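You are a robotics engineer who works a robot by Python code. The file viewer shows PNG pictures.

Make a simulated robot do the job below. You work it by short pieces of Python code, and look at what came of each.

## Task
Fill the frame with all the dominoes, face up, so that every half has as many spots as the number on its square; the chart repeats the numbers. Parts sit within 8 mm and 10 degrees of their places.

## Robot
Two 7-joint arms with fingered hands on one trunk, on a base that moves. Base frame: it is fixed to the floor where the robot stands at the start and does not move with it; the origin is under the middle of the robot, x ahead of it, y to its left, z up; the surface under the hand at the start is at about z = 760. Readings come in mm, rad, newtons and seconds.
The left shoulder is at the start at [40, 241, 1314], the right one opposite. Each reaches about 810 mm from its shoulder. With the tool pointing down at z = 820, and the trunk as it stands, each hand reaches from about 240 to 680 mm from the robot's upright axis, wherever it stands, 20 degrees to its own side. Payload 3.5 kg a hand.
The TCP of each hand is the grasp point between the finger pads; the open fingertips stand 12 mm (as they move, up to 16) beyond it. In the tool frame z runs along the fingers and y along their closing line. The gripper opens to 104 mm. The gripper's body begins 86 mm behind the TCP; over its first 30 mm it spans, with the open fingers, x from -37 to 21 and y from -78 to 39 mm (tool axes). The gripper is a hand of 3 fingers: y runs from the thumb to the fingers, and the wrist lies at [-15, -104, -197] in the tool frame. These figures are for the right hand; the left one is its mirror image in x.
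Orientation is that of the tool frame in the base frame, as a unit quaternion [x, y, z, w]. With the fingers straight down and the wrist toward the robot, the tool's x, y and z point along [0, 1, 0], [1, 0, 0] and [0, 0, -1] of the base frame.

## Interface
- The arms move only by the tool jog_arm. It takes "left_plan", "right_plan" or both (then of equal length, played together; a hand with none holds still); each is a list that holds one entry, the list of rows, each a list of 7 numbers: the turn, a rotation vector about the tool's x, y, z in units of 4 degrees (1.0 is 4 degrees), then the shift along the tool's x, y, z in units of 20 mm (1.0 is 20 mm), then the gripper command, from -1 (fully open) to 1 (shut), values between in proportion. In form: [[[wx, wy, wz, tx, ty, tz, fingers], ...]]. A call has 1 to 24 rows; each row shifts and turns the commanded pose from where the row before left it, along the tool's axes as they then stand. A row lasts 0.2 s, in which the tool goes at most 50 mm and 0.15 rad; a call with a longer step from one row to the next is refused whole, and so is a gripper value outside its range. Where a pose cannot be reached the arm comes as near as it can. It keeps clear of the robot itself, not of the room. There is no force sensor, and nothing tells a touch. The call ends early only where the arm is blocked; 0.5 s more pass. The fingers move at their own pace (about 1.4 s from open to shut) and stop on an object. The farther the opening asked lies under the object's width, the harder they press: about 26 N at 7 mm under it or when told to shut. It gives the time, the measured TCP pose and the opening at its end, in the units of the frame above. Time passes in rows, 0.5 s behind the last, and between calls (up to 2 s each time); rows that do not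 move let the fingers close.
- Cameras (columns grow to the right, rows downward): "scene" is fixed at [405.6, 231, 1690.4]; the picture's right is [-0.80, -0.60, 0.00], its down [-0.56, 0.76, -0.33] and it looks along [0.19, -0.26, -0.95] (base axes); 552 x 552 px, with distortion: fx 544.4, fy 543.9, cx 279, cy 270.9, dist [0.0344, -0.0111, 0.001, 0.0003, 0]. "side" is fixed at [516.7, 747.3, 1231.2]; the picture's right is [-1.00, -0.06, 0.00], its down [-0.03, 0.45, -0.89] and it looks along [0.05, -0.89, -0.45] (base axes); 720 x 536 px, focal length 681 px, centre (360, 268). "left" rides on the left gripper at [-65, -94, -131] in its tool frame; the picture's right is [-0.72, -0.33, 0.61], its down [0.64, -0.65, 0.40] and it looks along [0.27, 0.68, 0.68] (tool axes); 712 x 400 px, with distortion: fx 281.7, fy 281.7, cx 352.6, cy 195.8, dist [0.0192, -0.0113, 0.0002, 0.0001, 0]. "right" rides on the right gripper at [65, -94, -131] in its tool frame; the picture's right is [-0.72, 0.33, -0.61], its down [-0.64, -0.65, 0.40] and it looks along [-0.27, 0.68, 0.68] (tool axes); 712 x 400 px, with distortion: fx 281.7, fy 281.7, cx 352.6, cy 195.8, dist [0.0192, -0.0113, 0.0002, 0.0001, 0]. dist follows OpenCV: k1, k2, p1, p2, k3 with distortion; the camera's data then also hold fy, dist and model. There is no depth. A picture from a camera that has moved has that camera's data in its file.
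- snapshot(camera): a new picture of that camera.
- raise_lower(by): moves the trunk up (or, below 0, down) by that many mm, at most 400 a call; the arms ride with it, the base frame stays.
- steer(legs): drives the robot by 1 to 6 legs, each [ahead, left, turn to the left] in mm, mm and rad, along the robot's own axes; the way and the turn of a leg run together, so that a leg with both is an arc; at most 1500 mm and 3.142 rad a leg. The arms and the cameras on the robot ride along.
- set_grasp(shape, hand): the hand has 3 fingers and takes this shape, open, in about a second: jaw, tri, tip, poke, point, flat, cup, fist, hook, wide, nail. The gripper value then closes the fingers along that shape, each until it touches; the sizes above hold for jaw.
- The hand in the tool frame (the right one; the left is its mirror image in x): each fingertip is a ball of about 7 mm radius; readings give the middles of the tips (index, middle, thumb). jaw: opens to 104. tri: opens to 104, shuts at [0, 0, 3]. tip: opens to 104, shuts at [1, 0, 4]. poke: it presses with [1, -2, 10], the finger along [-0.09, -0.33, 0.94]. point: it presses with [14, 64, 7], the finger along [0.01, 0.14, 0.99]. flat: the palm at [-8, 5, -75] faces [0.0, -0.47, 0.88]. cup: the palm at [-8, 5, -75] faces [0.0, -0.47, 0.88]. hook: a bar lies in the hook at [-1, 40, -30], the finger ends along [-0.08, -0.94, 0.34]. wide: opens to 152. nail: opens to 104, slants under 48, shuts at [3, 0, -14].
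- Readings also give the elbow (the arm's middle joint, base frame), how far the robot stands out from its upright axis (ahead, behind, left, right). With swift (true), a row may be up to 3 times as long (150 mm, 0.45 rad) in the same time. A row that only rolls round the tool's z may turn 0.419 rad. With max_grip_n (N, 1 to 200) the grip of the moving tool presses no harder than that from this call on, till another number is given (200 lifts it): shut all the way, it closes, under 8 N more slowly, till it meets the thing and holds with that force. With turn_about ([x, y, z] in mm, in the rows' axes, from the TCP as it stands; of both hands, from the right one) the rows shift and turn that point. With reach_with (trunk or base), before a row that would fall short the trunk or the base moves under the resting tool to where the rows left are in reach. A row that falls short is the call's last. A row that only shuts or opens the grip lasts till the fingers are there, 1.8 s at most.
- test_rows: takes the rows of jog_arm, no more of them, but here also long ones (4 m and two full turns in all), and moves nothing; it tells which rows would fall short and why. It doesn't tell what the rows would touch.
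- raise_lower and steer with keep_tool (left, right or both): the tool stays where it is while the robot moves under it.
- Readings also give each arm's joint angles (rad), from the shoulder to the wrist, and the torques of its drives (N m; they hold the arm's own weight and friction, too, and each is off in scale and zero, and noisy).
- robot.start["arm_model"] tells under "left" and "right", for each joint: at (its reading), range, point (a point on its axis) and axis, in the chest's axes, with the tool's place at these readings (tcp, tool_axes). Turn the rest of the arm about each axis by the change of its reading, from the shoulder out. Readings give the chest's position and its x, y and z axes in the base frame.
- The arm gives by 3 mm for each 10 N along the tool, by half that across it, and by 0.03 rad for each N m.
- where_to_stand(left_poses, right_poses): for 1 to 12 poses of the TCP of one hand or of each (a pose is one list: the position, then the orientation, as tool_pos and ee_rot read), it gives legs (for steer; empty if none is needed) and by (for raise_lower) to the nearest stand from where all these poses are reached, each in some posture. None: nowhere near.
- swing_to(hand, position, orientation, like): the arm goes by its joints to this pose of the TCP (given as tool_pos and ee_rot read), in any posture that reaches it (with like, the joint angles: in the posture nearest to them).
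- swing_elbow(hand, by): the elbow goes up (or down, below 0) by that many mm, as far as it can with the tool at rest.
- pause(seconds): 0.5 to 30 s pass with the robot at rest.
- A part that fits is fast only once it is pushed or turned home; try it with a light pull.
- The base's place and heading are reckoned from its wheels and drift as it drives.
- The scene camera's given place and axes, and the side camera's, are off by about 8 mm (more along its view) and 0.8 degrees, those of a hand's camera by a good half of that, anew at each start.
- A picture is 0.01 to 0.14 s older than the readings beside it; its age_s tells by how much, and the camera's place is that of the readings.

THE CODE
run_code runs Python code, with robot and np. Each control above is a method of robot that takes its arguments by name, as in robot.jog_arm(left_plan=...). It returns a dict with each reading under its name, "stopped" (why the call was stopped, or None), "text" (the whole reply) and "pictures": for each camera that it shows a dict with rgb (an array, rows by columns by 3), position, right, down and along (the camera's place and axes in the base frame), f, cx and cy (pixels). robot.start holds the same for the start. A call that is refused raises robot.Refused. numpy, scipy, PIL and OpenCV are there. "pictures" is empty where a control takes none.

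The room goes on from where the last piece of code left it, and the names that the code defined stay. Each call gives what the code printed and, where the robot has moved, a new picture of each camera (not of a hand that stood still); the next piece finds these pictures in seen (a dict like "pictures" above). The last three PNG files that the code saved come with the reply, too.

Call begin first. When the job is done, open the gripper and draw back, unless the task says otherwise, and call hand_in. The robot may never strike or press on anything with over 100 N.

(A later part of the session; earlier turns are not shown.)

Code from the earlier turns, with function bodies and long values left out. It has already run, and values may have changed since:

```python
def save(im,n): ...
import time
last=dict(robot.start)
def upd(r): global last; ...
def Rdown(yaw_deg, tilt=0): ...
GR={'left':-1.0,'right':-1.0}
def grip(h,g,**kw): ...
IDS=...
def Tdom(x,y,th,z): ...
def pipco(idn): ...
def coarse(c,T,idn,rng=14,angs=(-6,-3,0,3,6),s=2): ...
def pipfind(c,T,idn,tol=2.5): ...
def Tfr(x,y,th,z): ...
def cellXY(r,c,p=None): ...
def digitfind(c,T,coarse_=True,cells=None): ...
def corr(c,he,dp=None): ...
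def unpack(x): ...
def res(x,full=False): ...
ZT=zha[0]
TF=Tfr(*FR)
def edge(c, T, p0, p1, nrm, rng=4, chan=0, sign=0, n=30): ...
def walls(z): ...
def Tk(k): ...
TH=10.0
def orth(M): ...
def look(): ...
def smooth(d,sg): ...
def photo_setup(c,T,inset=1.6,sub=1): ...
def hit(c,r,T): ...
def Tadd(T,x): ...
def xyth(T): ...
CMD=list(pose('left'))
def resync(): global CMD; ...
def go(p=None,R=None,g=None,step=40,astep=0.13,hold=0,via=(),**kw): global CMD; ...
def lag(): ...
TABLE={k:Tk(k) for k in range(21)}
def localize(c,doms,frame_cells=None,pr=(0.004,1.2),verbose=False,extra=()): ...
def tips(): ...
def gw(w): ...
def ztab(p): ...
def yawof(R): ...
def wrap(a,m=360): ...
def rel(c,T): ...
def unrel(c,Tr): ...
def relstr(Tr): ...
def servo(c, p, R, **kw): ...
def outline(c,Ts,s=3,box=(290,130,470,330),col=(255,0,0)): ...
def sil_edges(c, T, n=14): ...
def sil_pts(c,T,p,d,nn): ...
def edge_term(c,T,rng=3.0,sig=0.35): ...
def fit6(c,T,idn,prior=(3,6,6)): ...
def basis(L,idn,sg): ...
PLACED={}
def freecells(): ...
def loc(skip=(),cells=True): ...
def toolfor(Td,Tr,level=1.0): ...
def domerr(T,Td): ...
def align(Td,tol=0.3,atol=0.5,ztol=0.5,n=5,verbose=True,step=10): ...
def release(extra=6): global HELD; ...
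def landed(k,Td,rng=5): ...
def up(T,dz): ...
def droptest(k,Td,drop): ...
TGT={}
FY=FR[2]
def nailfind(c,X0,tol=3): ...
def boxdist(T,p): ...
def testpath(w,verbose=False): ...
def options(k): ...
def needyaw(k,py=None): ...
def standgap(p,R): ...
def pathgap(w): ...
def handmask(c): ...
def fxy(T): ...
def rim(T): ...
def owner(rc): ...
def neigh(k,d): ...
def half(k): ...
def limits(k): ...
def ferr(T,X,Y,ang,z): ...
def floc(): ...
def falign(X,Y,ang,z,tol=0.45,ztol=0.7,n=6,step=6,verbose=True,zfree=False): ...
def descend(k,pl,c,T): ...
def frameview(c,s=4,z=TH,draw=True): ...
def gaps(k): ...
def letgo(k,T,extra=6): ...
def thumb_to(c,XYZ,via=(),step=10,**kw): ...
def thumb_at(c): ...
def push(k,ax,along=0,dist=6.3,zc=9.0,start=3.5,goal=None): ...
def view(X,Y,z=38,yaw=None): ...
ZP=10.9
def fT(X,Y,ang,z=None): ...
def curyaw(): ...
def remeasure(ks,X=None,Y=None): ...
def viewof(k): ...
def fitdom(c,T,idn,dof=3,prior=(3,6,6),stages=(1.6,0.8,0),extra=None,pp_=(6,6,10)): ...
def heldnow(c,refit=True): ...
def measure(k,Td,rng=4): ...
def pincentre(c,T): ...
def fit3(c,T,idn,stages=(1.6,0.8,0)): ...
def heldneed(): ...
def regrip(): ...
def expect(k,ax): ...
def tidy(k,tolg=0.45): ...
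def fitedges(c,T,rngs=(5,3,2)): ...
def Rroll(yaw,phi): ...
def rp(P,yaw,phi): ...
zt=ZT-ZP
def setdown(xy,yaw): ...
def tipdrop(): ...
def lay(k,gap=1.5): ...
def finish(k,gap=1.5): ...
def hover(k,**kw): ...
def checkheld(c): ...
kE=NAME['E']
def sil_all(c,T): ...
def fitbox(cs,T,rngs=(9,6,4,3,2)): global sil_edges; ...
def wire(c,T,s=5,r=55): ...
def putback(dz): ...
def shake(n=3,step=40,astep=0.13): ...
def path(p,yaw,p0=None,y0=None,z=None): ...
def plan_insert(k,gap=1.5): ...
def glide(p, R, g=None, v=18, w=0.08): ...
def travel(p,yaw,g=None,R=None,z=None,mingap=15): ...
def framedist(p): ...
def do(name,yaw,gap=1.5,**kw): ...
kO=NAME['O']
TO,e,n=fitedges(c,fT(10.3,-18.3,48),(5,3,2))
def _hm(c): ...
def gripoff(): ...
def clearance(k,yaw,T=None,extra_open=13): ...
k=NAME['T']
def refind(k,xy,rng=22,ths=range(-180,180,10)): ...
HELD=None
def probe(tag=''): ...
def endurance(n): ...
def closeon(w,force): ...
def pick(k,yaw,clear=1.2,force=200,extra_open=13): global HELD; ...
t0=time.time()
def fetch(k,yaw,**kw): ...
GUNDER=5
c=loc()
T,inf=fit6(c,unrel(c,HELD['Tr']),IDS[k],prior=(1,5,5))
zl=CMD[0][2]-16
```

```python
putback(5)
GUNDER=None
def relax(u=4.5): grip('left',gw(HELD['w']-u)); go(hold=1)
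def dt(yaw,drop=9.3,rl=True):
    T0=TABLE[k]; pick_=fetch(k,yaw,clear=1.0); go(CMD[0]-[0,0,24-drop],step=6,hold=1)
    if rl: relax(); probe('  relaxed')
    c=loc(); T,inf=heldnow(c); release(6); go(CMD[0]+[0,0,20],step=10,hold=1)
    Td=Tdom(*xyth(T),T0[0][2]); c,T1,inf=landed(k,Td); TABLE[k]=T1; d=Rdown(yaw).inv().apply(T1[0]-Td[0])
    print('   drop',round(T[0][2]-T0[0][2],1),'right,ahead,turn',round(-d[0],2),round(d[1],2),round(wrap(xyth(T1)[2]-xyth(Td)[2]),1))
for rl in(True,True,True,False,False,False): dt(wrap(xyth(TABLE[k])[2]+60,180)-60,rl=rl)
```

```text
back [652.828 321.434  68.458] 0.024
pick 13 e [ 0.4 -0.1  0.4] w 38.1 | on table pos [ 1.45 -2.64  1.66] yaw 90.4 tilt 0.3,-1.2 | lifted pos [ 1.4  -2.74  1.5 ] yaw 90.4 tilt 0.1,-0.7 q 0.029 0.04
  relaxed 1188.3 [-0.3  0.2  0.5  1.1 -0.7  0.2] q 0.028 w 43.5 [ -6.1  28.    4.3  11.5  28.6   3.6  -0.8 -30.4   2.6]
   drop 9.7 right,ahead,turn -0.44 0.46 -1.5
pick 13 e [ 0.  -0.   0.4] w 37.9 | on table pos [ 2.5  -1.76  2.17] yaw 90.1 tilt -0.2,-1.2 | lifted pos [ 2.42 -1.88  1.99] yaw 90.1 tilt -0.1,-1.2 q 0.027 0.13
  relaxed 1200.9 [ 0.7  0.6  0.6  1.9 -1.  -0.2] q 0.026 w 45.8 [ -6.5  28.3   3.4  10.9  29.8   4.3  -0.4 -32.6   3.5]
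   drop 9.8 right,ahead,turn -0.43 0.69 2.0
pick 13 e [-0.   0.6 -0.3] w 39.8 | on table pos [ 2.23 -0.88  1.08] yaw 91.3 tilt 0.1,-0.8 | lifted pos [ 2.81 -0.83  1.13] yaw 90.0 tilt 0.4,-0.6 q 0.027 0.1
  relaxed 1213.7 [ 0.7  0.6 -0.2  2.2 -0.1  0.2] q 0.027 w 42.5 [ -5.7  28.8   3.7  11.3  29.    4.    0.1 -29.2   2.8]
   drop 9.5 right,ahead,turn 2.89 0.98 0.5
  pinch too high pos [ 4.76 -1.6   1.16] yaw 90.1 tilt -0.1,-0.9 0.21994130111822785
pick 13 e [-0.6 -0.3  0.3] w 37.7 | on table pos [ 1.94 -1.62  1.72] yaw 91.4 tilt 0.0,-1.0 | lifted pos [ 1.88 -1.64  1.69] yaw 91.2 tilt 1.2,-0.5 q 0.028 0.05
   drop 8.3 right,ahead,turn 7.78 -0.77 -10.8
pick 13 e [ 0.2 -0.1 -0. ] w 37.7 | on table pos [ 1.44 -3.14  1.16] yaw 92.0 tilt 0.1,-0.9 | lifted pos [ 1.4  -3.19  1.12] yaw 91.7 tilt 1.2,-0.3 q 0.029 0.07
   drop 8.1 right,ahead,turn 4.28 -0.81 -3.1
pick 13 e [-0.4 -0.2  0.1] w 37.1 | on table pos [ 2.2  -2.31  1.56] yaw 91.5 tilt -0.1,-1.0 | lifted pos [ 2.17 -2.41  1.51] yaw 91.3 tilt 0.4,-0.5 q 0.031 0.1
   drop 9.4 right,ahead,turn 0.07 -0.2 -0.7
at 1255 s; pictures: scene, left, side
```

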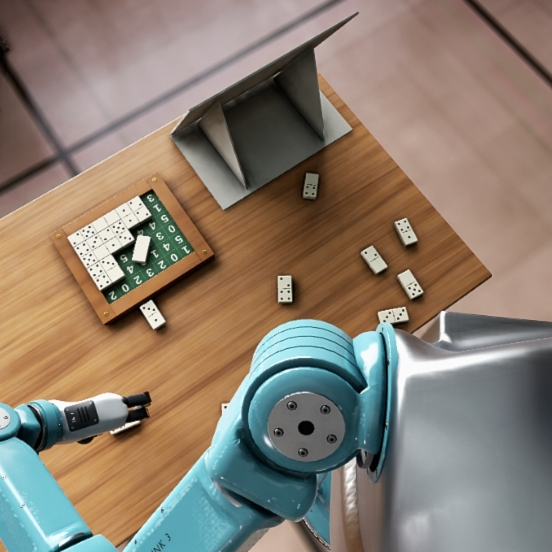

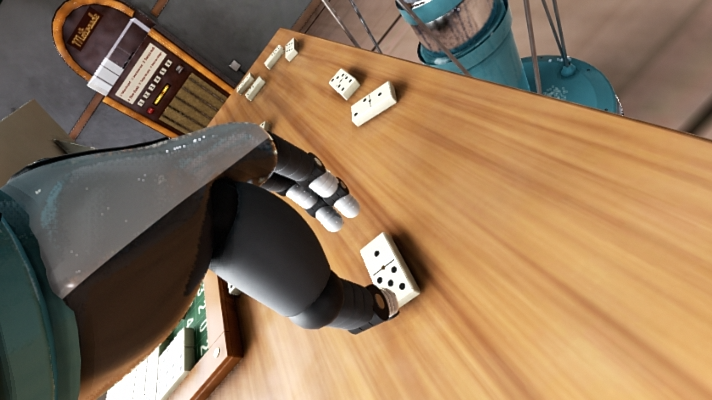

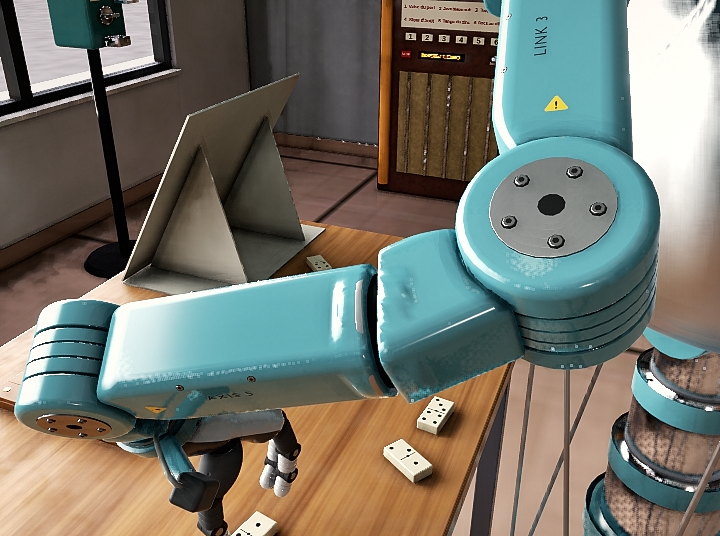

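```python
travel((650,300,830),-60); r=upd(robot.set_grasp(shape='tip',hand='left')); GR['left']=-1
GUNDER=4.5
c=fetch(k,wrap(xyth(TABLE[k])[2]+60,180)-60,clear=0.9); zl=CMD[0][2]-19; go(CMD[0]-[0,0,19],step=6,hold=1); go((650,310,zl),Rdown(-40,1),astep=0.07,hold=1); probe()
print(endurance(10))
```

```text
pick 13 e [0.3 0.1 0. ] w 42.3 | on table pos [-0.46 -1.99  1.99] yaw 90.3 tilt 0.1,-1.1 | lifted pos [-0.66 -2.6   1.96] yaw 90.3 tilt -0.8,-1.7 q 0.028 0.16
 1275.2 [ 0.2  0.2  0.2  0.1 -0.2 -0.1] q 0.046 w 42.3 [ -0.2  28.1   5.4   9.3  -4.  -48.9   0.4 -32.8   3. ]
 1278.7 [ 0.   0.  -0.1 -0.  -0.2 -0.1] q 0.052 w 42.3 [ -0.2  28.1   5.4   9.3  -4.  -48.9   0.4 -32.8   3. ]
 1283.4 [ 0.1  0.1  0.  -0.1 -0.3 -0.1] q 0.041 w 42.3 [ -0.2  28.1   5.4   9.3  -4.  -48.9   0.4 -32.8   3. ]
 1288.1 [-0.   0.1 -0.2 -0.3 -0.2 -0.1] q 0.053 w 42.3 [ -0.2  28.1   5.4   9.3  -4.  -48.9   0.4 -32.8   3. ]
 1292.8 [ 0.1  0.2 -0.1 -0.3 -0.4 -0.1] q 0.041 w 42.3 [ -0.2  28.1   5.4   9.3  -4.  -48.9   0.4 -32.8   3. ]
 1297.8 [ 0.2  0.3  0.1 -0.5 -0.3 -0. ] q 0.053 w 42.3 [ -0.2  28.1   5.4   9.3  -4.  -48.9   0.4 -32.8   3. ]
 1303.0 [ 0.2  0.4  0.  -0.4 -0.3 -0.1] q 0.041 w 42.3 [ -0.2  28.1   5.4   9.3  -4.  -48.9   0.4 -32.8   3. ]
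 1308.1 [-0.1  0.2 -0.4 -0.8 -0.1 -0. ] q 0.054 w 42.3 [ -0.2  28.1   5.4   9.3  -4.  -48.9   0.4 -32.8   3. ]
 1313.2 [-0.   0.2 -0.5 -0.6 -0.1 -0.1] q 0.042 w 42.3 [ -0.2  28.1   5.4   9.3  -4.  -48.9   0.4 -32.8   3. ]
 1317.9 [-0.2  0.1 -0.7 -0.7  0.1 -0.1] q 0.057 w 42.3 [ -0.2  28.1   5.4   9.3  -4.  -48.9   0.4 -32.8   3. ]
 1322.8 [-0.1  0.3 -0.6 -0.7 -0.1 -0.1] q 0.043 w 42.3 [ -0.2  28.1   5.4   9.3  -4.  -48.9   0.4 -32.8   3. ]
 1327.6 [-0.2  0.2 -0.8 -1.   0.1 -0.1] q 0.057 w 42.3 [ -0.2  28.1   5.4   9.3  -4.  -48.9   0.4 -32.8   3. ]
 1332.5 [-0.   0.4 -0.6 -1.1 -0.2 -0.1] q 0.043 w 42.3 [ -0.2  28.1   5.4   9.3  -4.  -48.9   0.4 -32.8   3. ]
 1337.4 [-0.1  0.3 -0.8 -1.4 -0.   0. ] q 0.056 w 42.3 [ -0.2  28.1   5.4   9.3  -4.  -48.9   0.4 -32.8   3. ]
 1342.3 [ 0.2  0.5 -0.4 -1.3 -0.3 -0. ] q 0.042 w 42.3 [ -0.2  28.1   5.4   9.3  -4.  -48.9   0.4 -32.8   3. ]
 1347.2 [-0.1  0.4 -0.8 -1.6 -0.1  0.1] q 0.057 w 42.2 [ -0.2  28.1   5.4   9.3  -4.  -48.9   0.4 -32.8   3. ]
 1351.9 [-0.   0.5 -0.8 -1.6 -0.1 -0. ] q 0.044 w 42.2 [ -0.2  28.1   5.4   9.3  -4.  -48.9   0.4 -32.8   3. ]
 1356.9 [-0.3  0.3 -1.2 -1.8  0.1  0. ] q 0.058 w 42.2 [ -0.2  28.1   5.4   9.3  -4.  -48.9   0.4 -32.8   3. ]
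 1361.8 [-0.   0.5 -0.9 -1.8 -0.1 -0.1] q 0.043 w 42.2 [ -0.2  28.1   5.4   9.3  -4.  -48.9   0.4 -32.8   3. ]
 1366.6 [-0.2  0.4 -1.2 -2.1  0.1 -0. ] q 0.057 w 42.2 [ -0.2  28.1   5.4   9.3  -4.  -48.9   0.4 -32.8   3. ]
 1371.6 [-0.1  0.5 -1.1 -1.9 -0.1 -0.1] q 0.043 w 42.2 [ -0.2  28.1   5.4   9.3  -4.  -48.9   0.4 -32.8   3. ]
True
at 1372 s; pictures: scene, left, side
```

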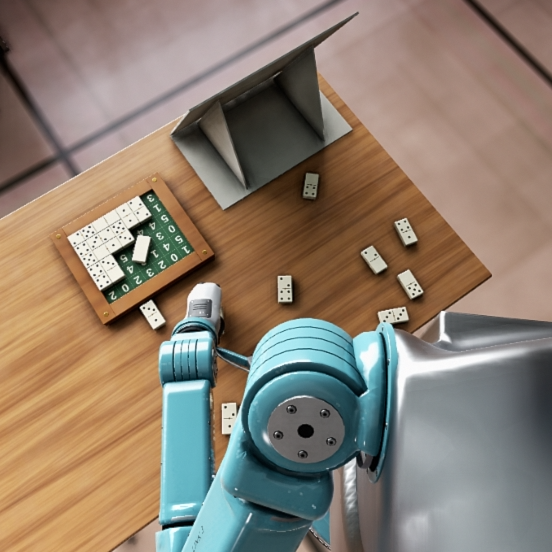

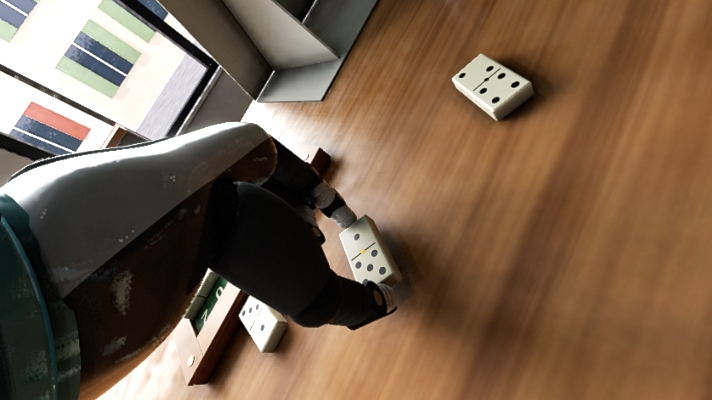

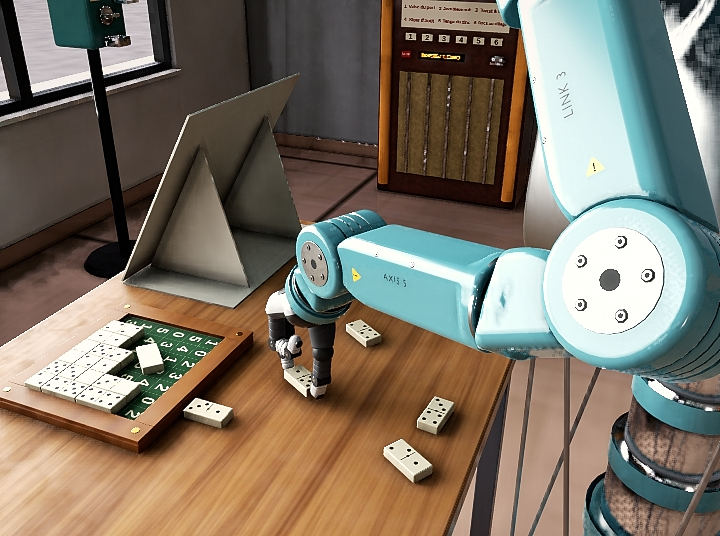

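```python
putback(7)
c=fetch(k,wrap(xyth(TABLE[k])[2]+90+130,180)-130,clear=0.9); zl=CMD[0][2]-19; go(CMD[0]-[0,0,19],step=6,hold=1); go((620,120,zl),Rdown(-70,2),astep=0.07,hold=1); probe()
print(endurance(4)); putback(7)
for i in range(4): dt(wrap(xyth(TABLE[k])[2]+100,180)-100,rl=False)
```

```text
back [621.007 111.78  130.127] 0.028
pick 13 e [ 0.3 -0.3  0.2] w 22.7 | on table pos [-0.23  0.68  1.62] yaw 179.5 tilt -0.1,-2.0 | lifted pos [-0.21 -0.11  1.25] yaw 179.9 tilt 0.1,-2.3 q 0.043 0.51
 1393.2 [ 0.2  0.3 -0.7 -0.  -0.2  0.4] q 0.063 w 19.2 [ -0.1  17.8   4.3   9.1  -1.1 -58.    0.  -17.    2.9]
 1399.3 [ 0.   0.2 -0.8 -0.1  0.6 -0. ] q 0.078 w 19.5 [ -0.1  17.8   4.3   8.1  -2.9 -57.    0.3 -16.1   2.9]
 1405.3 [-0.3  0.9 -1.6 -0.1  1.   1. ] q 0.11 w 19.7 [ -0.1  17.8   4.3   7.9  -2.4 -55.2   0.1 -16.8   2.8]
False
back [ 623.969  109.519 -139.489] 0.037
pick 13 e [-0.3  0.2  0.3] w 43.4 | on table pos [ 0.89 -2.64  1.63] yaw -89.8 tilt -0.1,-1.2 | lifted pos [ 0.92 -2.74  1.72] yaw -89.8 tilt 0.6,-1.3 q 0.037 0.15
   drop 8.0 right,ahead,turn -3.47 0.18 0.3
pick 13 e [ 0.1  0.2 -0.4] w 43.4 | on table pos [ 0.37 -0.87  1.68] yaw -89.8 tilt 0.4,-0.7 | lifted pos [ 0.49 -0.58  1.58] yaw -90.2 tilt 0.3,0.0 q 0.038 0.34
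   drop 9.3 right,ahead,turn -0.81 0.48 -0.1
pick 13 e [ 0.5 -0.  -0. ] w 43.9 | on table pos [-0.08 -1.38  1.58] yaw -89.9 tilt -0.2,-0.7 | lifted pos [-0.01 -1.47  1.8 ] yaw -89.8 tilt -0.5,-1.3 q 0.039 0.21
   drop 8.9 right,ahead,turn 3.17 0.18 0.4
pick 13 e [-0.3 -0.4 -0.3] w 42.2 | on table pos [-0.58 -2.93  1.19] yaw -90.0 tilt 0.3,-1.3 | lifted pos [-0.55 -2.92  1.45] yaw -90.0 tilt -0.2,-1.3 q 0.039 0.19
   drop 9.1 right,ahead,turn 1.79 0.86 -0.6
at 1460 s; pictures: scene, left, side
```

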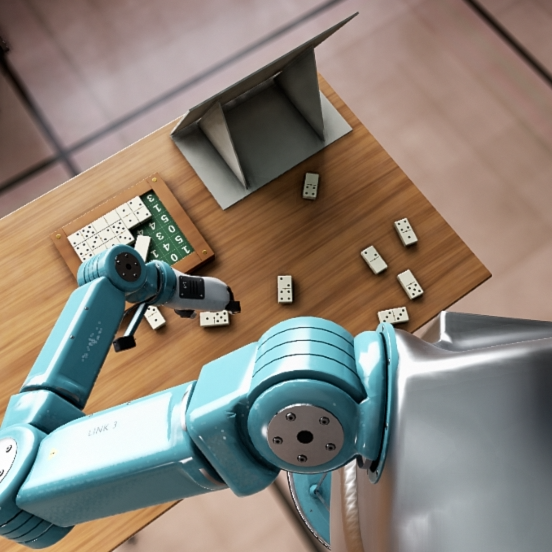

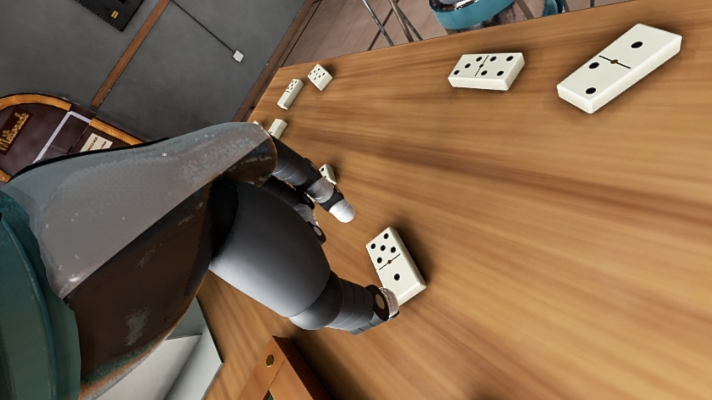

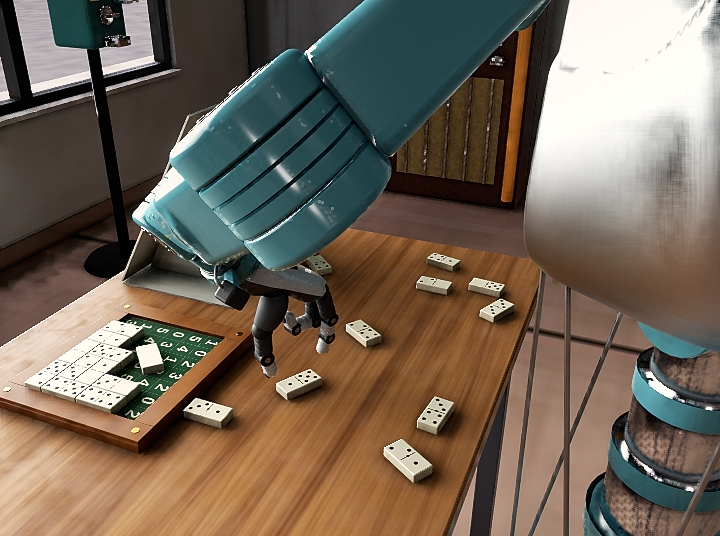

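```python
k=kO; GE=gw(43.5); yw=wrap(xyth(TO)[2]+60,180)-60; zf=TF[0][2]
P0=np.r_[TO[0][:2],zf+8.6]; print(yw,P0)
w=[(np.r_[CMD[0][:2],830],CMD[1]),rp(P0+[0,0,50],yw,40),rp(P0,yw,40)]; print(testpath(w,True),pathgap(w))
travel(P0+[0,0,55],yw,g=gw(60)); glide(*rp(P0+[0,0,45],yw,38)); glide(*rp(P0+[0,0,16],yw,38),v=8)
c=floc(); print(c['n'],c['tp']-rp(P0+[0,0,16],yw,38)[0],c['sd'][3:])
servo(c,*rp(P0+[0,0,3],yw,38),step=5,hold=1); c=floc(); print(c['n'],c['tp']-rp(P0+[0,0,3],yw,38)[0]); ims=[wire(c,TO)]
servo(c,*rp(P0,yw,38),step=5,hold=1); c=floc(); print(c['n'],c['tp']-rp(P0,yw,38)[0]); ims.append(wire(c,TO))
save(np.hstack(ims),'a.png')
```

```text
-62.51534086754637 [805.503  87.675 781.197]
True 65.129338592155
few frame features 2
2 [ 3.861  0.414 -2.468] [1. 1. 1.]
few frame features 2
2 [-0.127  0.584 -0.814]
few frame features 3
3 [ 0.396 -0.088  0.016]
at 1471 s; pictures: scene, left, side, a.png
```

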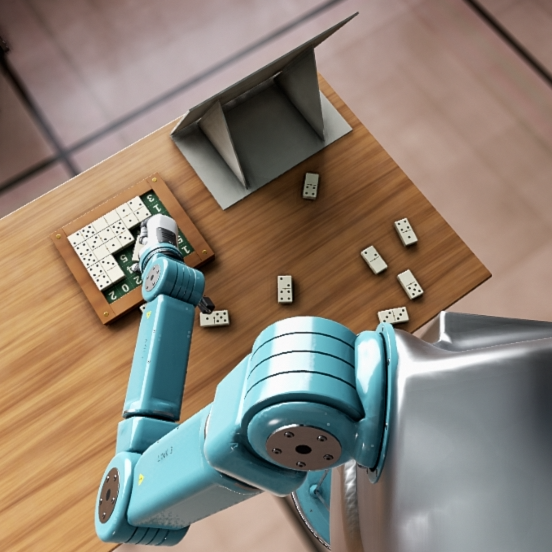

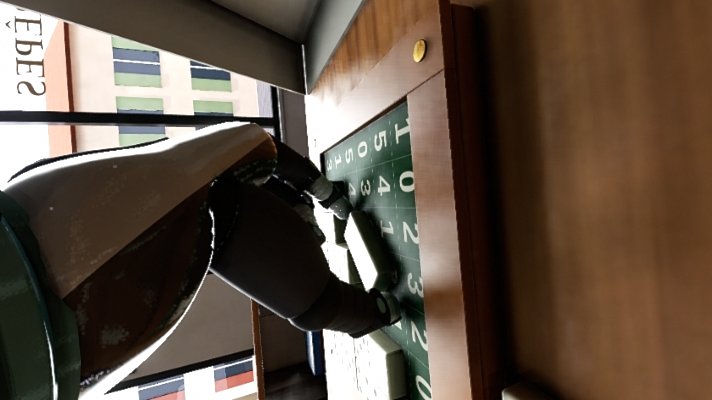

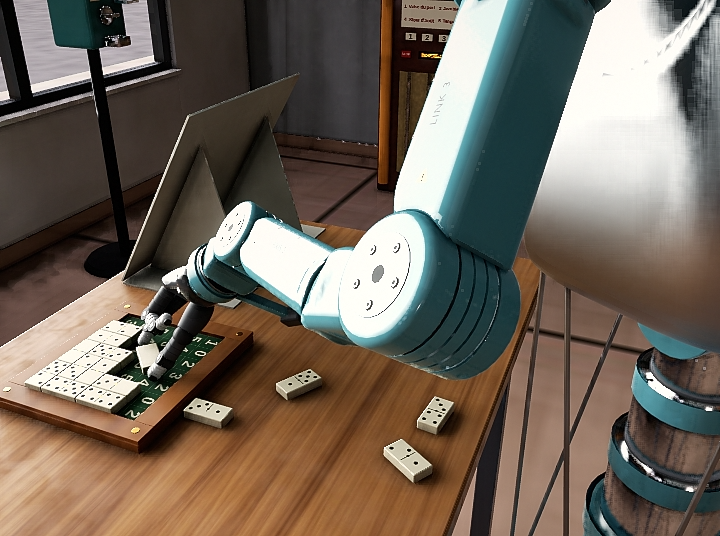

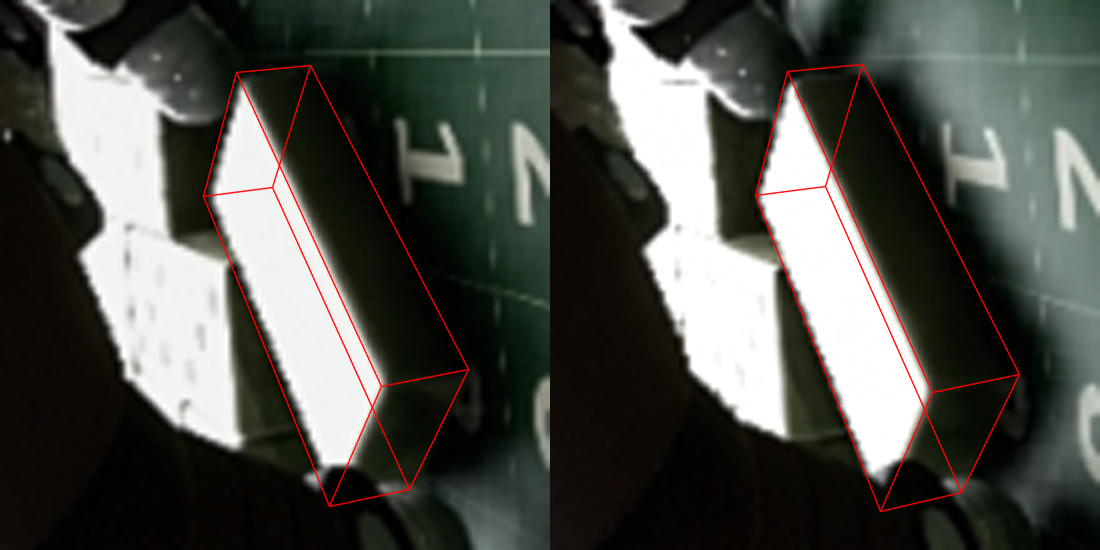

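```python
grip('left',GE,max_grip_n=200); go(hold=2); c=floc(); Tr=rel(c,TO); ims=[wire(c,TO)]; print(last['left_gripper_width'],tips()[[0,2]].ravel())
glide(CMD[0]+[0,0,32],CMD[1],v=7); c=floc(); ims.append(wire(c,unrel(c,Tr))); print(last['left_gripper_width'],tips()[[0,2]].ravel())
glide(*rp((690,300,812),-20,10),v=14,w=0.07); glide(*rp((690,305,795),-20,-52),v=10,w=0.08); c=loc(); T=unrel(c,Tr); ims.append(wire(c,T)); print(T[0],T[1][:,2],last['left_gripper_width'],tips()[[0,2]].ravel())
save(np.hstack(ims),'a.png')
```

```text
few frame features 2
43.1 [ -0.1  28.1   3.5   0.6 -32.6   3.3]
42.5 [  0.1  28.6   5.9   0.6 -32.6   3.3]
[695.046 307.824 794.467] [0.341 0.94  0.004] 42.5 [  0.1  28.6   5.9   0.6 -32.6   3.3]
at 1483 s; pictures: scene, left, side, a.png
```

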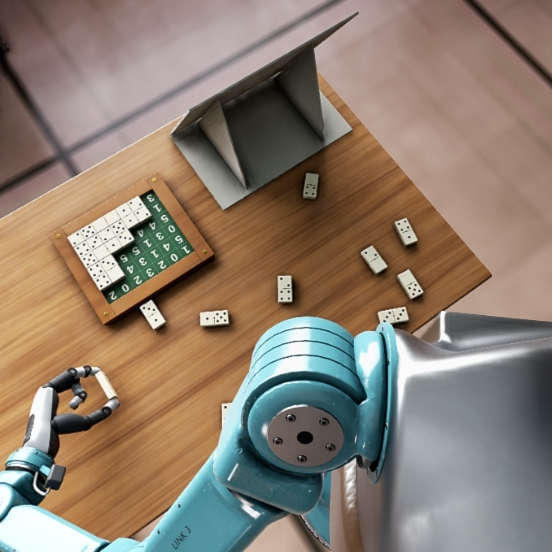

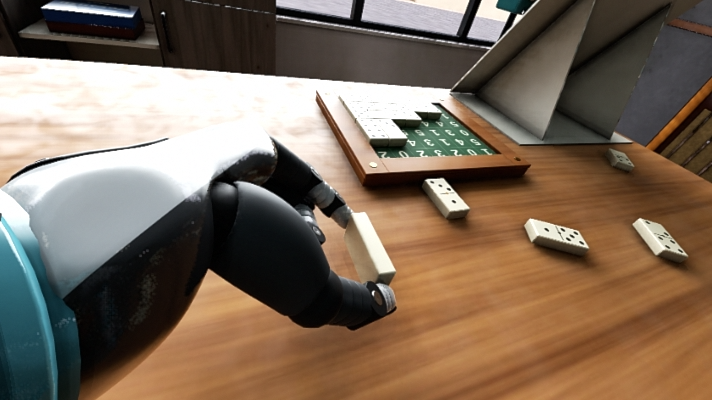

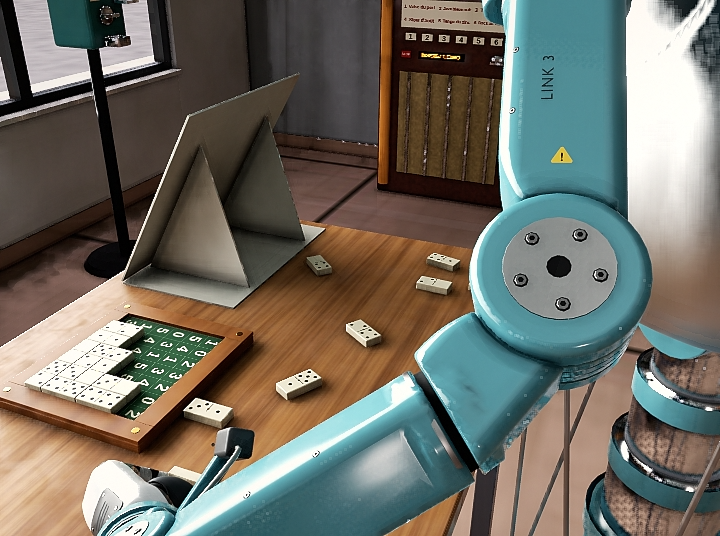

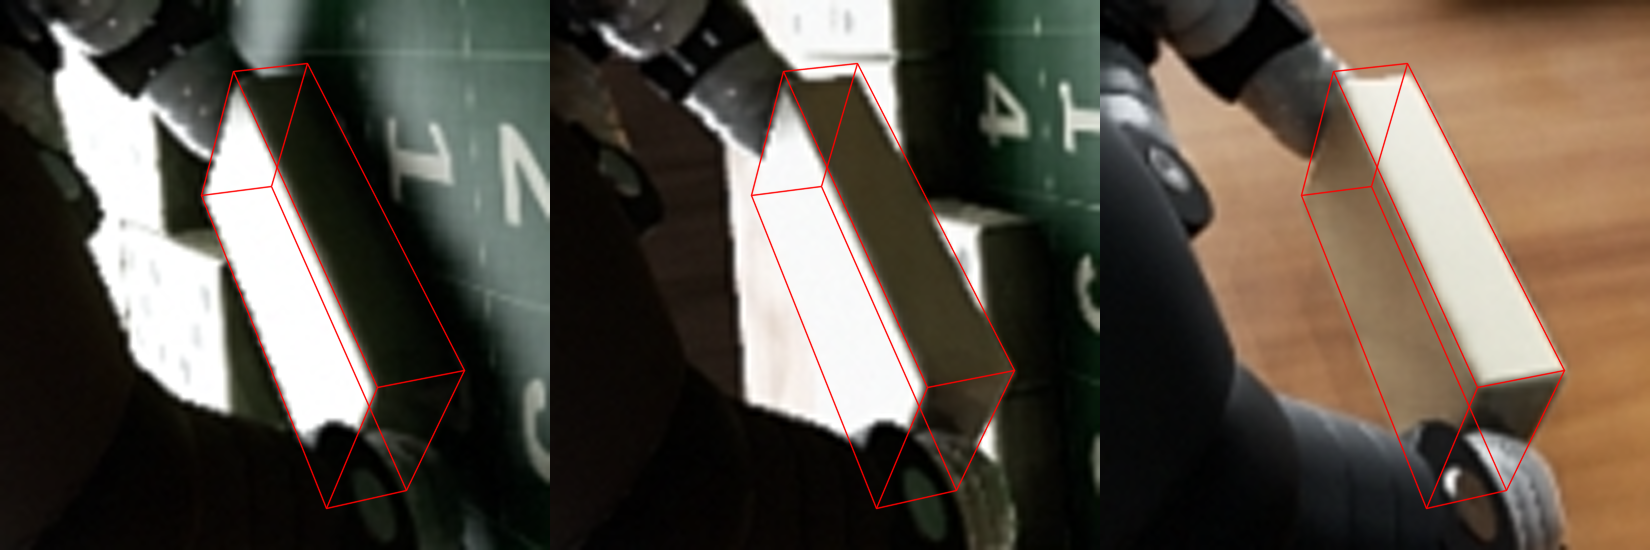

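```python
go(CMD[0]-[0,0,T[0][2]-(zt+12+4)],step=6,hold=1); c=loc(); T=unrel(c,Tr)
go(CMD[0]-[0,0,T[0][2]-(zt+12+0.3)],step=2,hold=1); c=loc(); T=unrel(c,Tr); print(T[0][2]-zt)
grip('left',gw(64)); go(hold=1); go(CMD[0]+[0,0,35],step=8,hold=1); TS=T
nb=TS[1][:,2].copy(); nb[2]=0; nb/=np.linalg.norm(nb); Pf=TS[0]-10.6*nb; Pf[2]=zt+12; P0=Pf+3.6*nb
go(*rp(P0+[0,0,38],-20,40),via=[rp(P0+[0,0,42],-20,0)],astep=0.1,hold=1); c=loc()
n=-nb; v=np.array([0,0,1.]); TP,inf=fitdom(c,(Pf,np.c_[np.cross(v,n),v,n]),IDS[k],stages=(2.5,1.6,0.8,0)); print(inf['q'],inf['cov'],TP[0]-Pf); ims=[wire(c,TP)]
assert inf['q']<0.07 and np.linalg.norm(TP[0]-Pf)<4
P0=TP[0]+3.6*nb; P0[2]=zt+12
servo(c,*rp(P0+[0,0,4],-20,40),step=8,hold=1); c=loc(); servo(c,*rp(P0,-20,40),hold=1); c=loc(); print(c['tp']-rp(P0,-20,40)[0])
grip('left',GE); go(hold=2); c=loc(); T1,inf=fitdom(c,TP,IDS[k]); Tr=rel(c,T1); print(last['left_gripper_width'],inf['q'])
go(CMD[0]+[0,0,14],step=5,hold=1)
go(*rp((690,305,787),-20,-50),via=[rp((690,305,789),-20,0)],astep=0.07,hold=1); c=loc(); T,inf=fit6(c,unrel(c,Tr),IDS[k],prior=(1,5,5)); print(T[0],T[1][:,2],inf['q'],last['left_gripper_width']); ims.append(wire(c,T))
save(np.hstack(ims),'a.png')
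assert inf['q']<0.08 and T[1][2,2]>0.99
go(CMD[0]-[0,0,T[0][2]-(ZT+1.5)],step=4,hold=1); c=loc(); T=unrel(c,Tr); print(T[0]); grip('left',gw(62)); go(hold=1)
go(CMD[0]+[0,0,35],step=8); go((690,305,815),Rdown(-20),astep=0.1,hold=1)
c,T1,inf=landed(k,Tdom(*xyth(T),ZT+0.1),5); TABLE[k]=T1; print(xyth(T1),inf['q'],c['n'])
for X,Y in((-13,-11),(-61,-59)):
    p=TF[0]+TF[1]@[X,Y,18]; print(testpath(path(p,FY-90),True),standgap(p,Rdown(FY-90)))
```

```text
12.661937141685144
0.05160273086112579 0.9624723642350611 [ 1.6   -0.577 -1.109]
[-0.616  1.298  0.576]
42.3 0.07108447489870541
[692.879 305.168 792.492] [ 0.003 -0.026  1.   ] 0.040731020679796455 42.2
[695.656 305.27  774.03 ]
[692.502 302.256 -17.776] 0.032292175490873536 6
True 109.42176095409664
True 161.66877701094106
at 1510 s; pictures: scene, left, side, a.png
```

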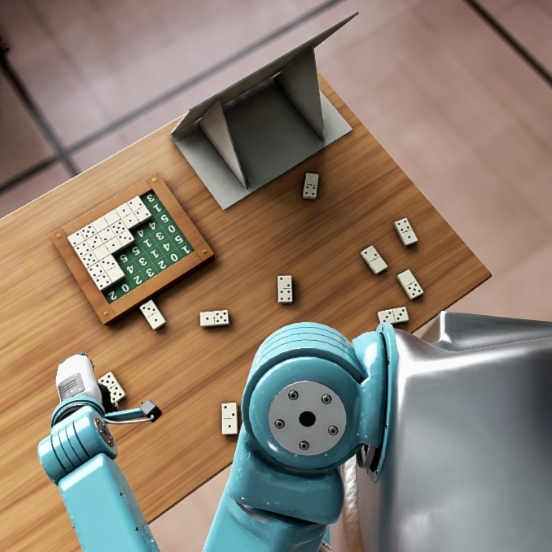

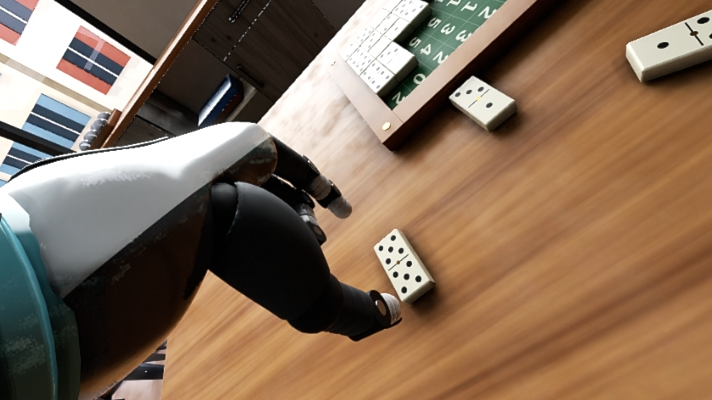

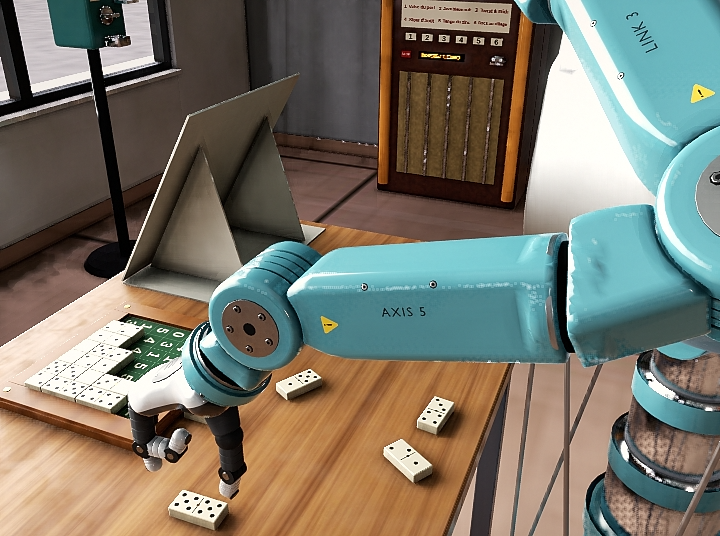

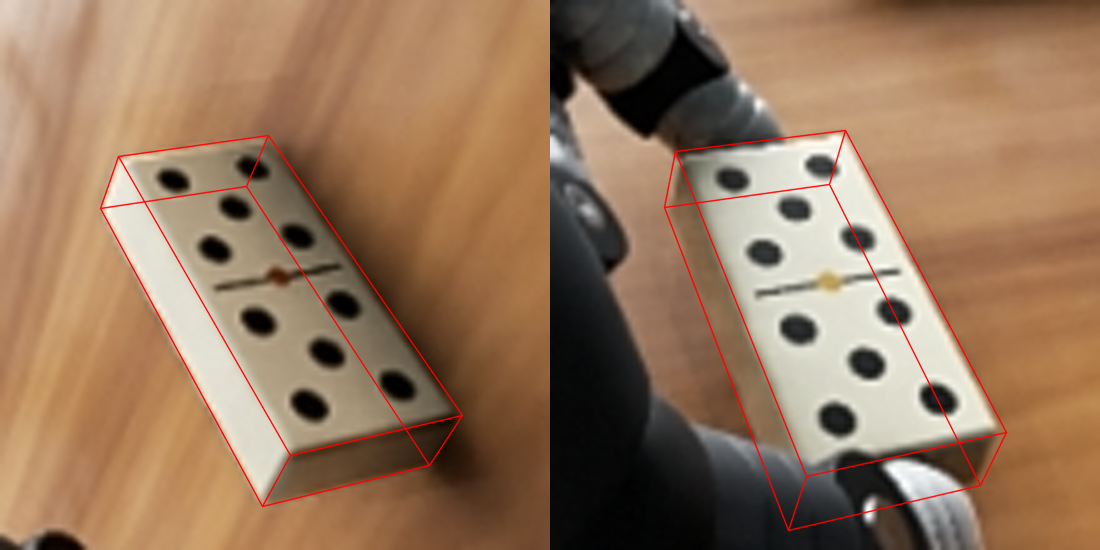

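```python
def PY(k): return FY if TGT[k]['vert'] else FY-90
def needyaw(k):
    D=wrap(FY-90+TGT[k]['ang']-xyth(TABLE[k])[2]); return wrap(PY(k)-D+60)-60
def heldneed():
    k=HELD['k']; th=xyth((np.zeros(3),CMD[1].as_matrix()@HELD['Tr'][1]))[2]
    D=wrap(FY-90+TGT[k]['ang']-th); o=wrap(curyaw()+D-PY(k))
    return wrap(o,180) if IDS[k][0]==IDS[k][1] else o
def fingerdrop(i):
    Tr=HELD['Tr']; nom=4.6 if i==0 else 2.9; r=6.8 if i==0 else 7.6
    return float(-(tips()[i]*[1,1,0.5]+[0,0,0.5*nom]-Tr[0])@Tr[1][:,2]+r)
def plan_insert(k,gap=1.6):
    hx,hy=half(k); l,r,f,n=limits(k)
    sx=99 if r is None else r-l-2*hx; sy=99 if n is None else f-n-2*hy
    def h(d):
        js=neigh(k,d); return ZP if any(j in PLACED for j in js) else (5.0 if None in js else 0.)
    hi,ht=(h((-1,0)),h((1,0))) if TGT[k]['vert'] else (h((0,1)),h((0,-1)))
    return dict(X0=l+hx,Y0=f-hy,gx=gap+0.2 if r is None else sx/2,gy=gap if n is None else (min(1.7,sy*0.4) if TGT[k]['vert'] else sy/2),sx=sx,sy=sy,ztop=max(hi+fingerdrop(0),ht+fingerdrop(2)),ang=TGT[k]['ang'])
def hover(k,**kw):
    pl=plan_insert(k,**kw)
    if IDS[k][0]==IDS[k][1]:
        y=yawof(toolfor(fT(0,0,pl['ang']),HELD['Tr'])[1])
        if abs(wrap(y-PY(k)))>100: TGT[k]['ang']=pl['ang']=wrap(pl['ang']+180); TGT[k]['cells']=TGT[k]['cells'][::-1]
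    print(TGT[k]['name'],{a:round(float(b),2) for a,b in pl.items()})
    zh=2*ZP+2.4; X=pl['X0']+pl['gx']; Y=pl['Y0']-pl['gy']
    p,R=toolfor(fT(X,Y,pl['ang'],zh+7),HELD['Tr']); assert abs(wrap(yawof(R)-PY(k)))<10
    travel(p,yawof(R),R=R,mingap=10)
    c=floc(); d3,d=checkheld(c); print('   in hand',d3[[0,1,5]].round(1),d.round(1),'frame offset',c['dp'][3:].round(1))
    c,T,e=falign(X,Y,pl['ang'],zh,tol=0.55,ztol=1.2); return pl,c,T
def letgo(k,T,extra=6):
    f=fxy(T); release(extra); go(CMD[0]+[0,0,20],step=7,hold=1)
    glide(TF[0]+TF[1]@[f[0]-22,f[1]+4,40],Rdown(FY),g=gw(70),v=20,w=0.11)
    return measure(k,fT(f[0],f[1],f[2]))
def fetch(k,yaw,**kw):
    T=TABLE[k]; w=48 if abs(wrap(yaw-xyth(T)[2],180))<45 else 24
    assert clearance(k,yaw)>4, 'neighbour too near'
    travel(np.r_[T[0][:2],T[0][2]+24],yaw,g=gw(w+13)); kw.setdefault('force',200); kw.setdefault('clear',1.0)
    return pick(k,yaw,**kw)
def clearance(k,yaw,T=None,extra_open=13):
    T=T or TABLE[k]; w=48 if abs(wrap(yaw-xyth(T)[2],180))<45 else 24; d=np.array([np.cos(np.radians(yaw)),np.sin(np.radians(yaw)),0])
    q=[T[0]+d*s*((w+extra_open)/2+7.5+e) for s in(-1,1) for e in(0,3)]
    return min([boxdist(T2,x)-7.5 for j,T2 in TABLE.items() if j!=k for x in q]+[framedist(x)-7.5 for x in q])
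fetch(k,-17.8); print(heldneed()); c=finish(k,1.7)
```

```text
pick 19 e [-0.3  0.8 -0.1] w 42.7 | on table pos [-0.6  -2.11  1.37] yaw -89.7 tilt -0.1,-1.3 | lifted pos [-0.94 -2.43  1.79] yaw -90.5 tilt -0.5,-1.8 q 0.054 0.24
0.5272558485169441
O {'X0': -14.34, 'Y0': -9.54, 'gx': 1.9, 'gy': 1.7, 'sx': 99.0, 'sy': 99.0, 'ztop': 20.6, 'ang': 0.0}
   in hand [-0.1 -0.1 -0.1] [-0.1 -0.1  0.   0.2  0.2 -0. ] frame offset [ 0.   0.4 -1.8]
    [-1.77  3.15  4.38  0.15  0.22  0.34] 36 0.18
    [ 0.3  -0.76  0.43  0.12 -0.04 -0.12] 31 0.16
    [-0.62 -0.48 -0.78 -0.32 -0.04 -0.04] 32 0.18
    [-0.09  0.67  0.29  0.08 -0.04 -0.07] 32 0.16
    [ 0.81  0.07  0.36  0.14 -0.07 -0.13] 33 0.15
    [-0.44  0.29 -0.02 -0.17  0.1   0.17] 31 0.16
   down [-0.06  0.42  1.31 -0.03  0.15  0.19] shift in hand [-0.04 -0.    0.  ]
  landed O {'left': 3.31, 'far': 2.75, 'ang': 0.1, 'X': -11.0, 'Y': -12.3} q 0.032 cov 0.96 6dof dz,tilt [-0.3  0.3 -0.1] n 40 0.1
  push O Y start err [-0.6 -0.1  0.6] end err [-0.1  0.3 -0.2]
  push O X start err [-0.3  1.2  0.1] end err [ 0.5 -0.8 -0.6]
   {'O': (-0.43, 0.59, -0.16, -14.8, -10.1), 'I': (-0.02, -0.07, -0.0, -38.7, 14.5), 'H': (-0.36, -0.05, 0.03, -2.8, 26.5)} n 30 0.15 [ 0.8  0.3 -1. ]
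at 1548 s; pictures: scene, left, side, a.png
```

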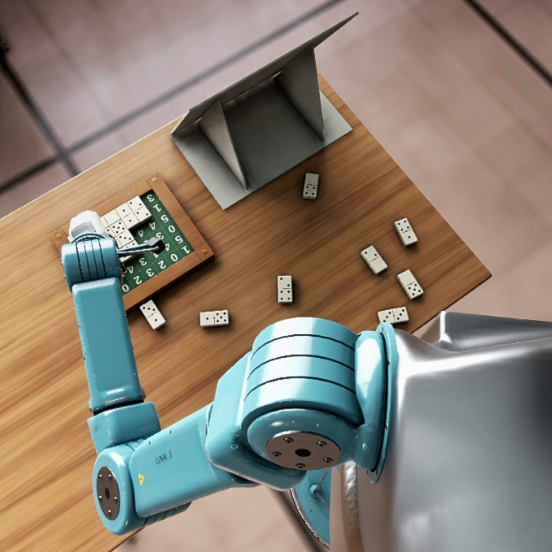

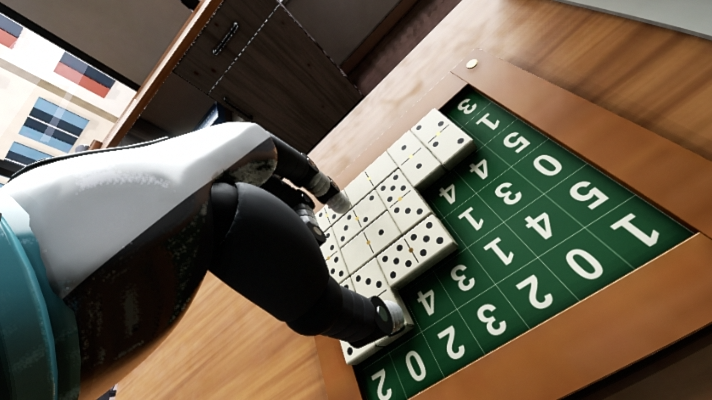

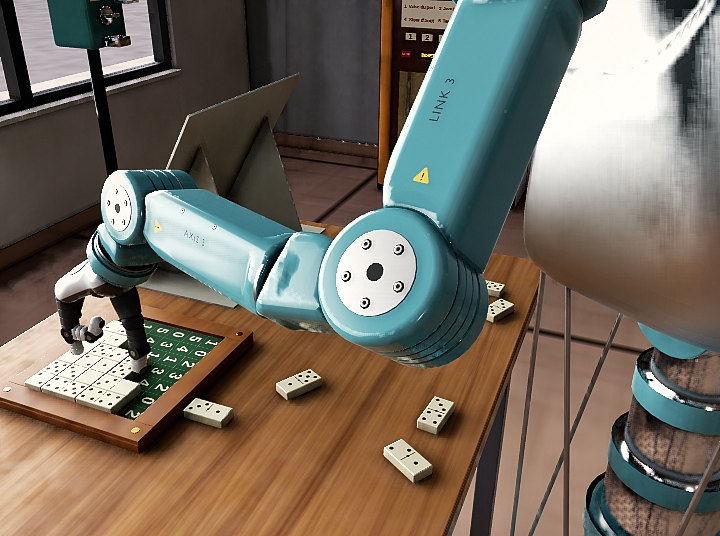

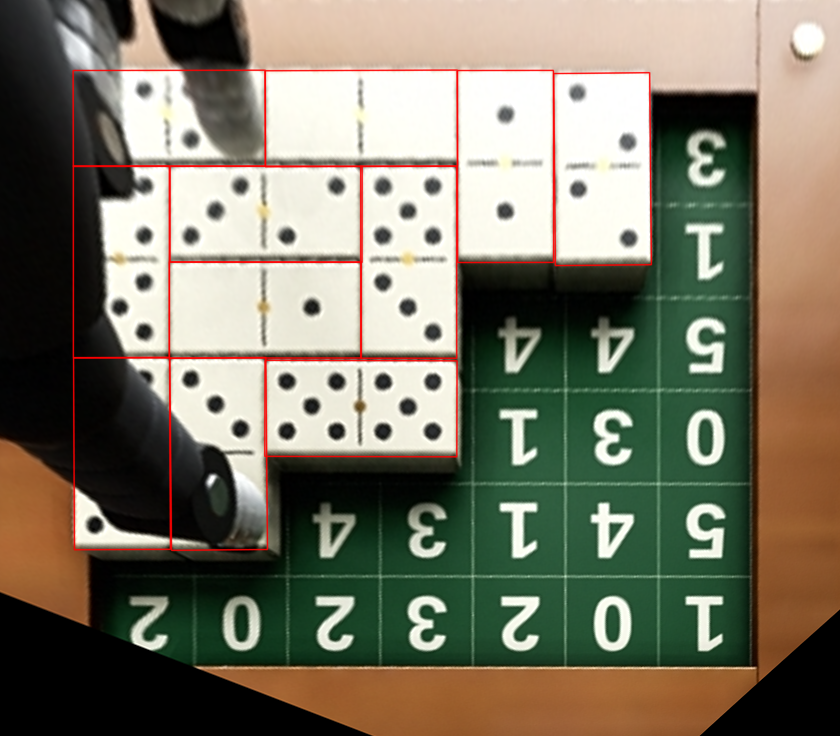

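```python
def shuffle(k,yaw,xy,yaw2,via=()):
    fetch(k,yaw); Tr=HELD['Tr']; zt_=ztab(xy); go(CMD[0]-[0,0,15],step=6,hold=1); z=CMD[0][2]
    Td=Tdom(*xy,xyth((np.zeros(3),Rdown(yaw2).as_matrix()@Tr[1]))[2],zt_+TH); p,R=toolfor(up(Td,0.9),Tr)
    for v in via: glide((v[0],v[1],z),Rdown(v[2],2),v=12,w=0.07)
    glide(np.r_[p[:2],z],R,v=12,w=0.07); c=loc(); T,inf=heldnow(c); Td=Tdom(*xyth(T),zt_+TH)
    go(CMD[0]-[0,0,T[0][2]-Td[0][2]-0.8],step=3,hold=1); release(10); go(CMD[0]+[0,0,22],step=10,hold=1)
    c,T1,inf=landed(k,Td,6); print('shifted',k,xyth(T1).round(1),'q',round(inf['q'],3),'n',c['n'])
    if abs(domerr(T1,Td)).max()>5 or inf['co'][4]>-0.25: raise RuntimeError('set-down looks wrong')
    TABLE[k]=T1
k=kE; print(clearance(k,-109.8)); shuffle(k,-109.8,(680,195),-109.8)
c=do('E',needyaw(k),gap=1.6)
```

```text
22.311982673559754
pick 20 e [ 0.2 -0.1  0.4] w 19.7 | on table pos [-0.51 -1.76  1.21] yaw 179.7 tilt 0.0,-2.0 | lifted pos [-0.6  -2.08  1.26] yaw 179.2 tilt -0.4,-3.4 q 0.028 0.17
shifted 20 [682.8 197.2 159.7] q 0.021 n 20
pick 20 e [ 0.1 -0.1 -0.3] w 43.5 | on table pos [ 0.15 -1.31  1.12] yaw 89.9 tilt -0.5,-0.8 | lifted pos [ 0.15 -1.68  1.34] yaw 89.7 tilt -0.6,-0.7 q 0.052 0.15
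E {'X0': 69.84, 'Y0': 50.3, 'gx': 2.33, 'gy': 1.6, 'sx': 4.66, 'sy': 99.0, 'ztop': 14.38, 'ang': -90.0}
   in hand [0.1 0.1 0. ] [-0.2 -0.1 -0.4 -0.1  0.1  0. ] frame offset [-0.6  1.5 -0.8]
    [-3.32  3.35  3.14  0.08  0.07  0.06] 26 0.08
    [-0.78  0.3   0.91  0.04  0.13 -0.01] 26 0.11
    [ 0.8   0.32 -0.51  0.04 -0.31  0.21] 27 0.1
    [ 0.1  -0.6   0.47 -0.43  0.09  0.05] 27 0.11
    [-0.06 -0.43 -0.57  0.08  0.17  0.09] 28 0.09
   down [-0.08 -0.2   0.84  0.07  0.11 -0.05] shift in hand [ 0.   -0.02 -0.  ]
  landed E {'left': 1.83, 'far': 2.36, 'ang': 0.54, 'X': 71.7, 'Y': 47.9} q 0.023 cov 0.97 6dof dz,tilt [-0.1  0.4  0.3] n 24 0.09
  push E Y start err [ 0.1 -0.1  0.2] end err [-1.8 -0.2 -1.6]
   {'E': (1.45, 0.38, 0.04, 71.3, 49.9)} n 25 0.09 [-1.   1.1  0.2]
at 1598 s; pictures: scene, left, side, a.png
```

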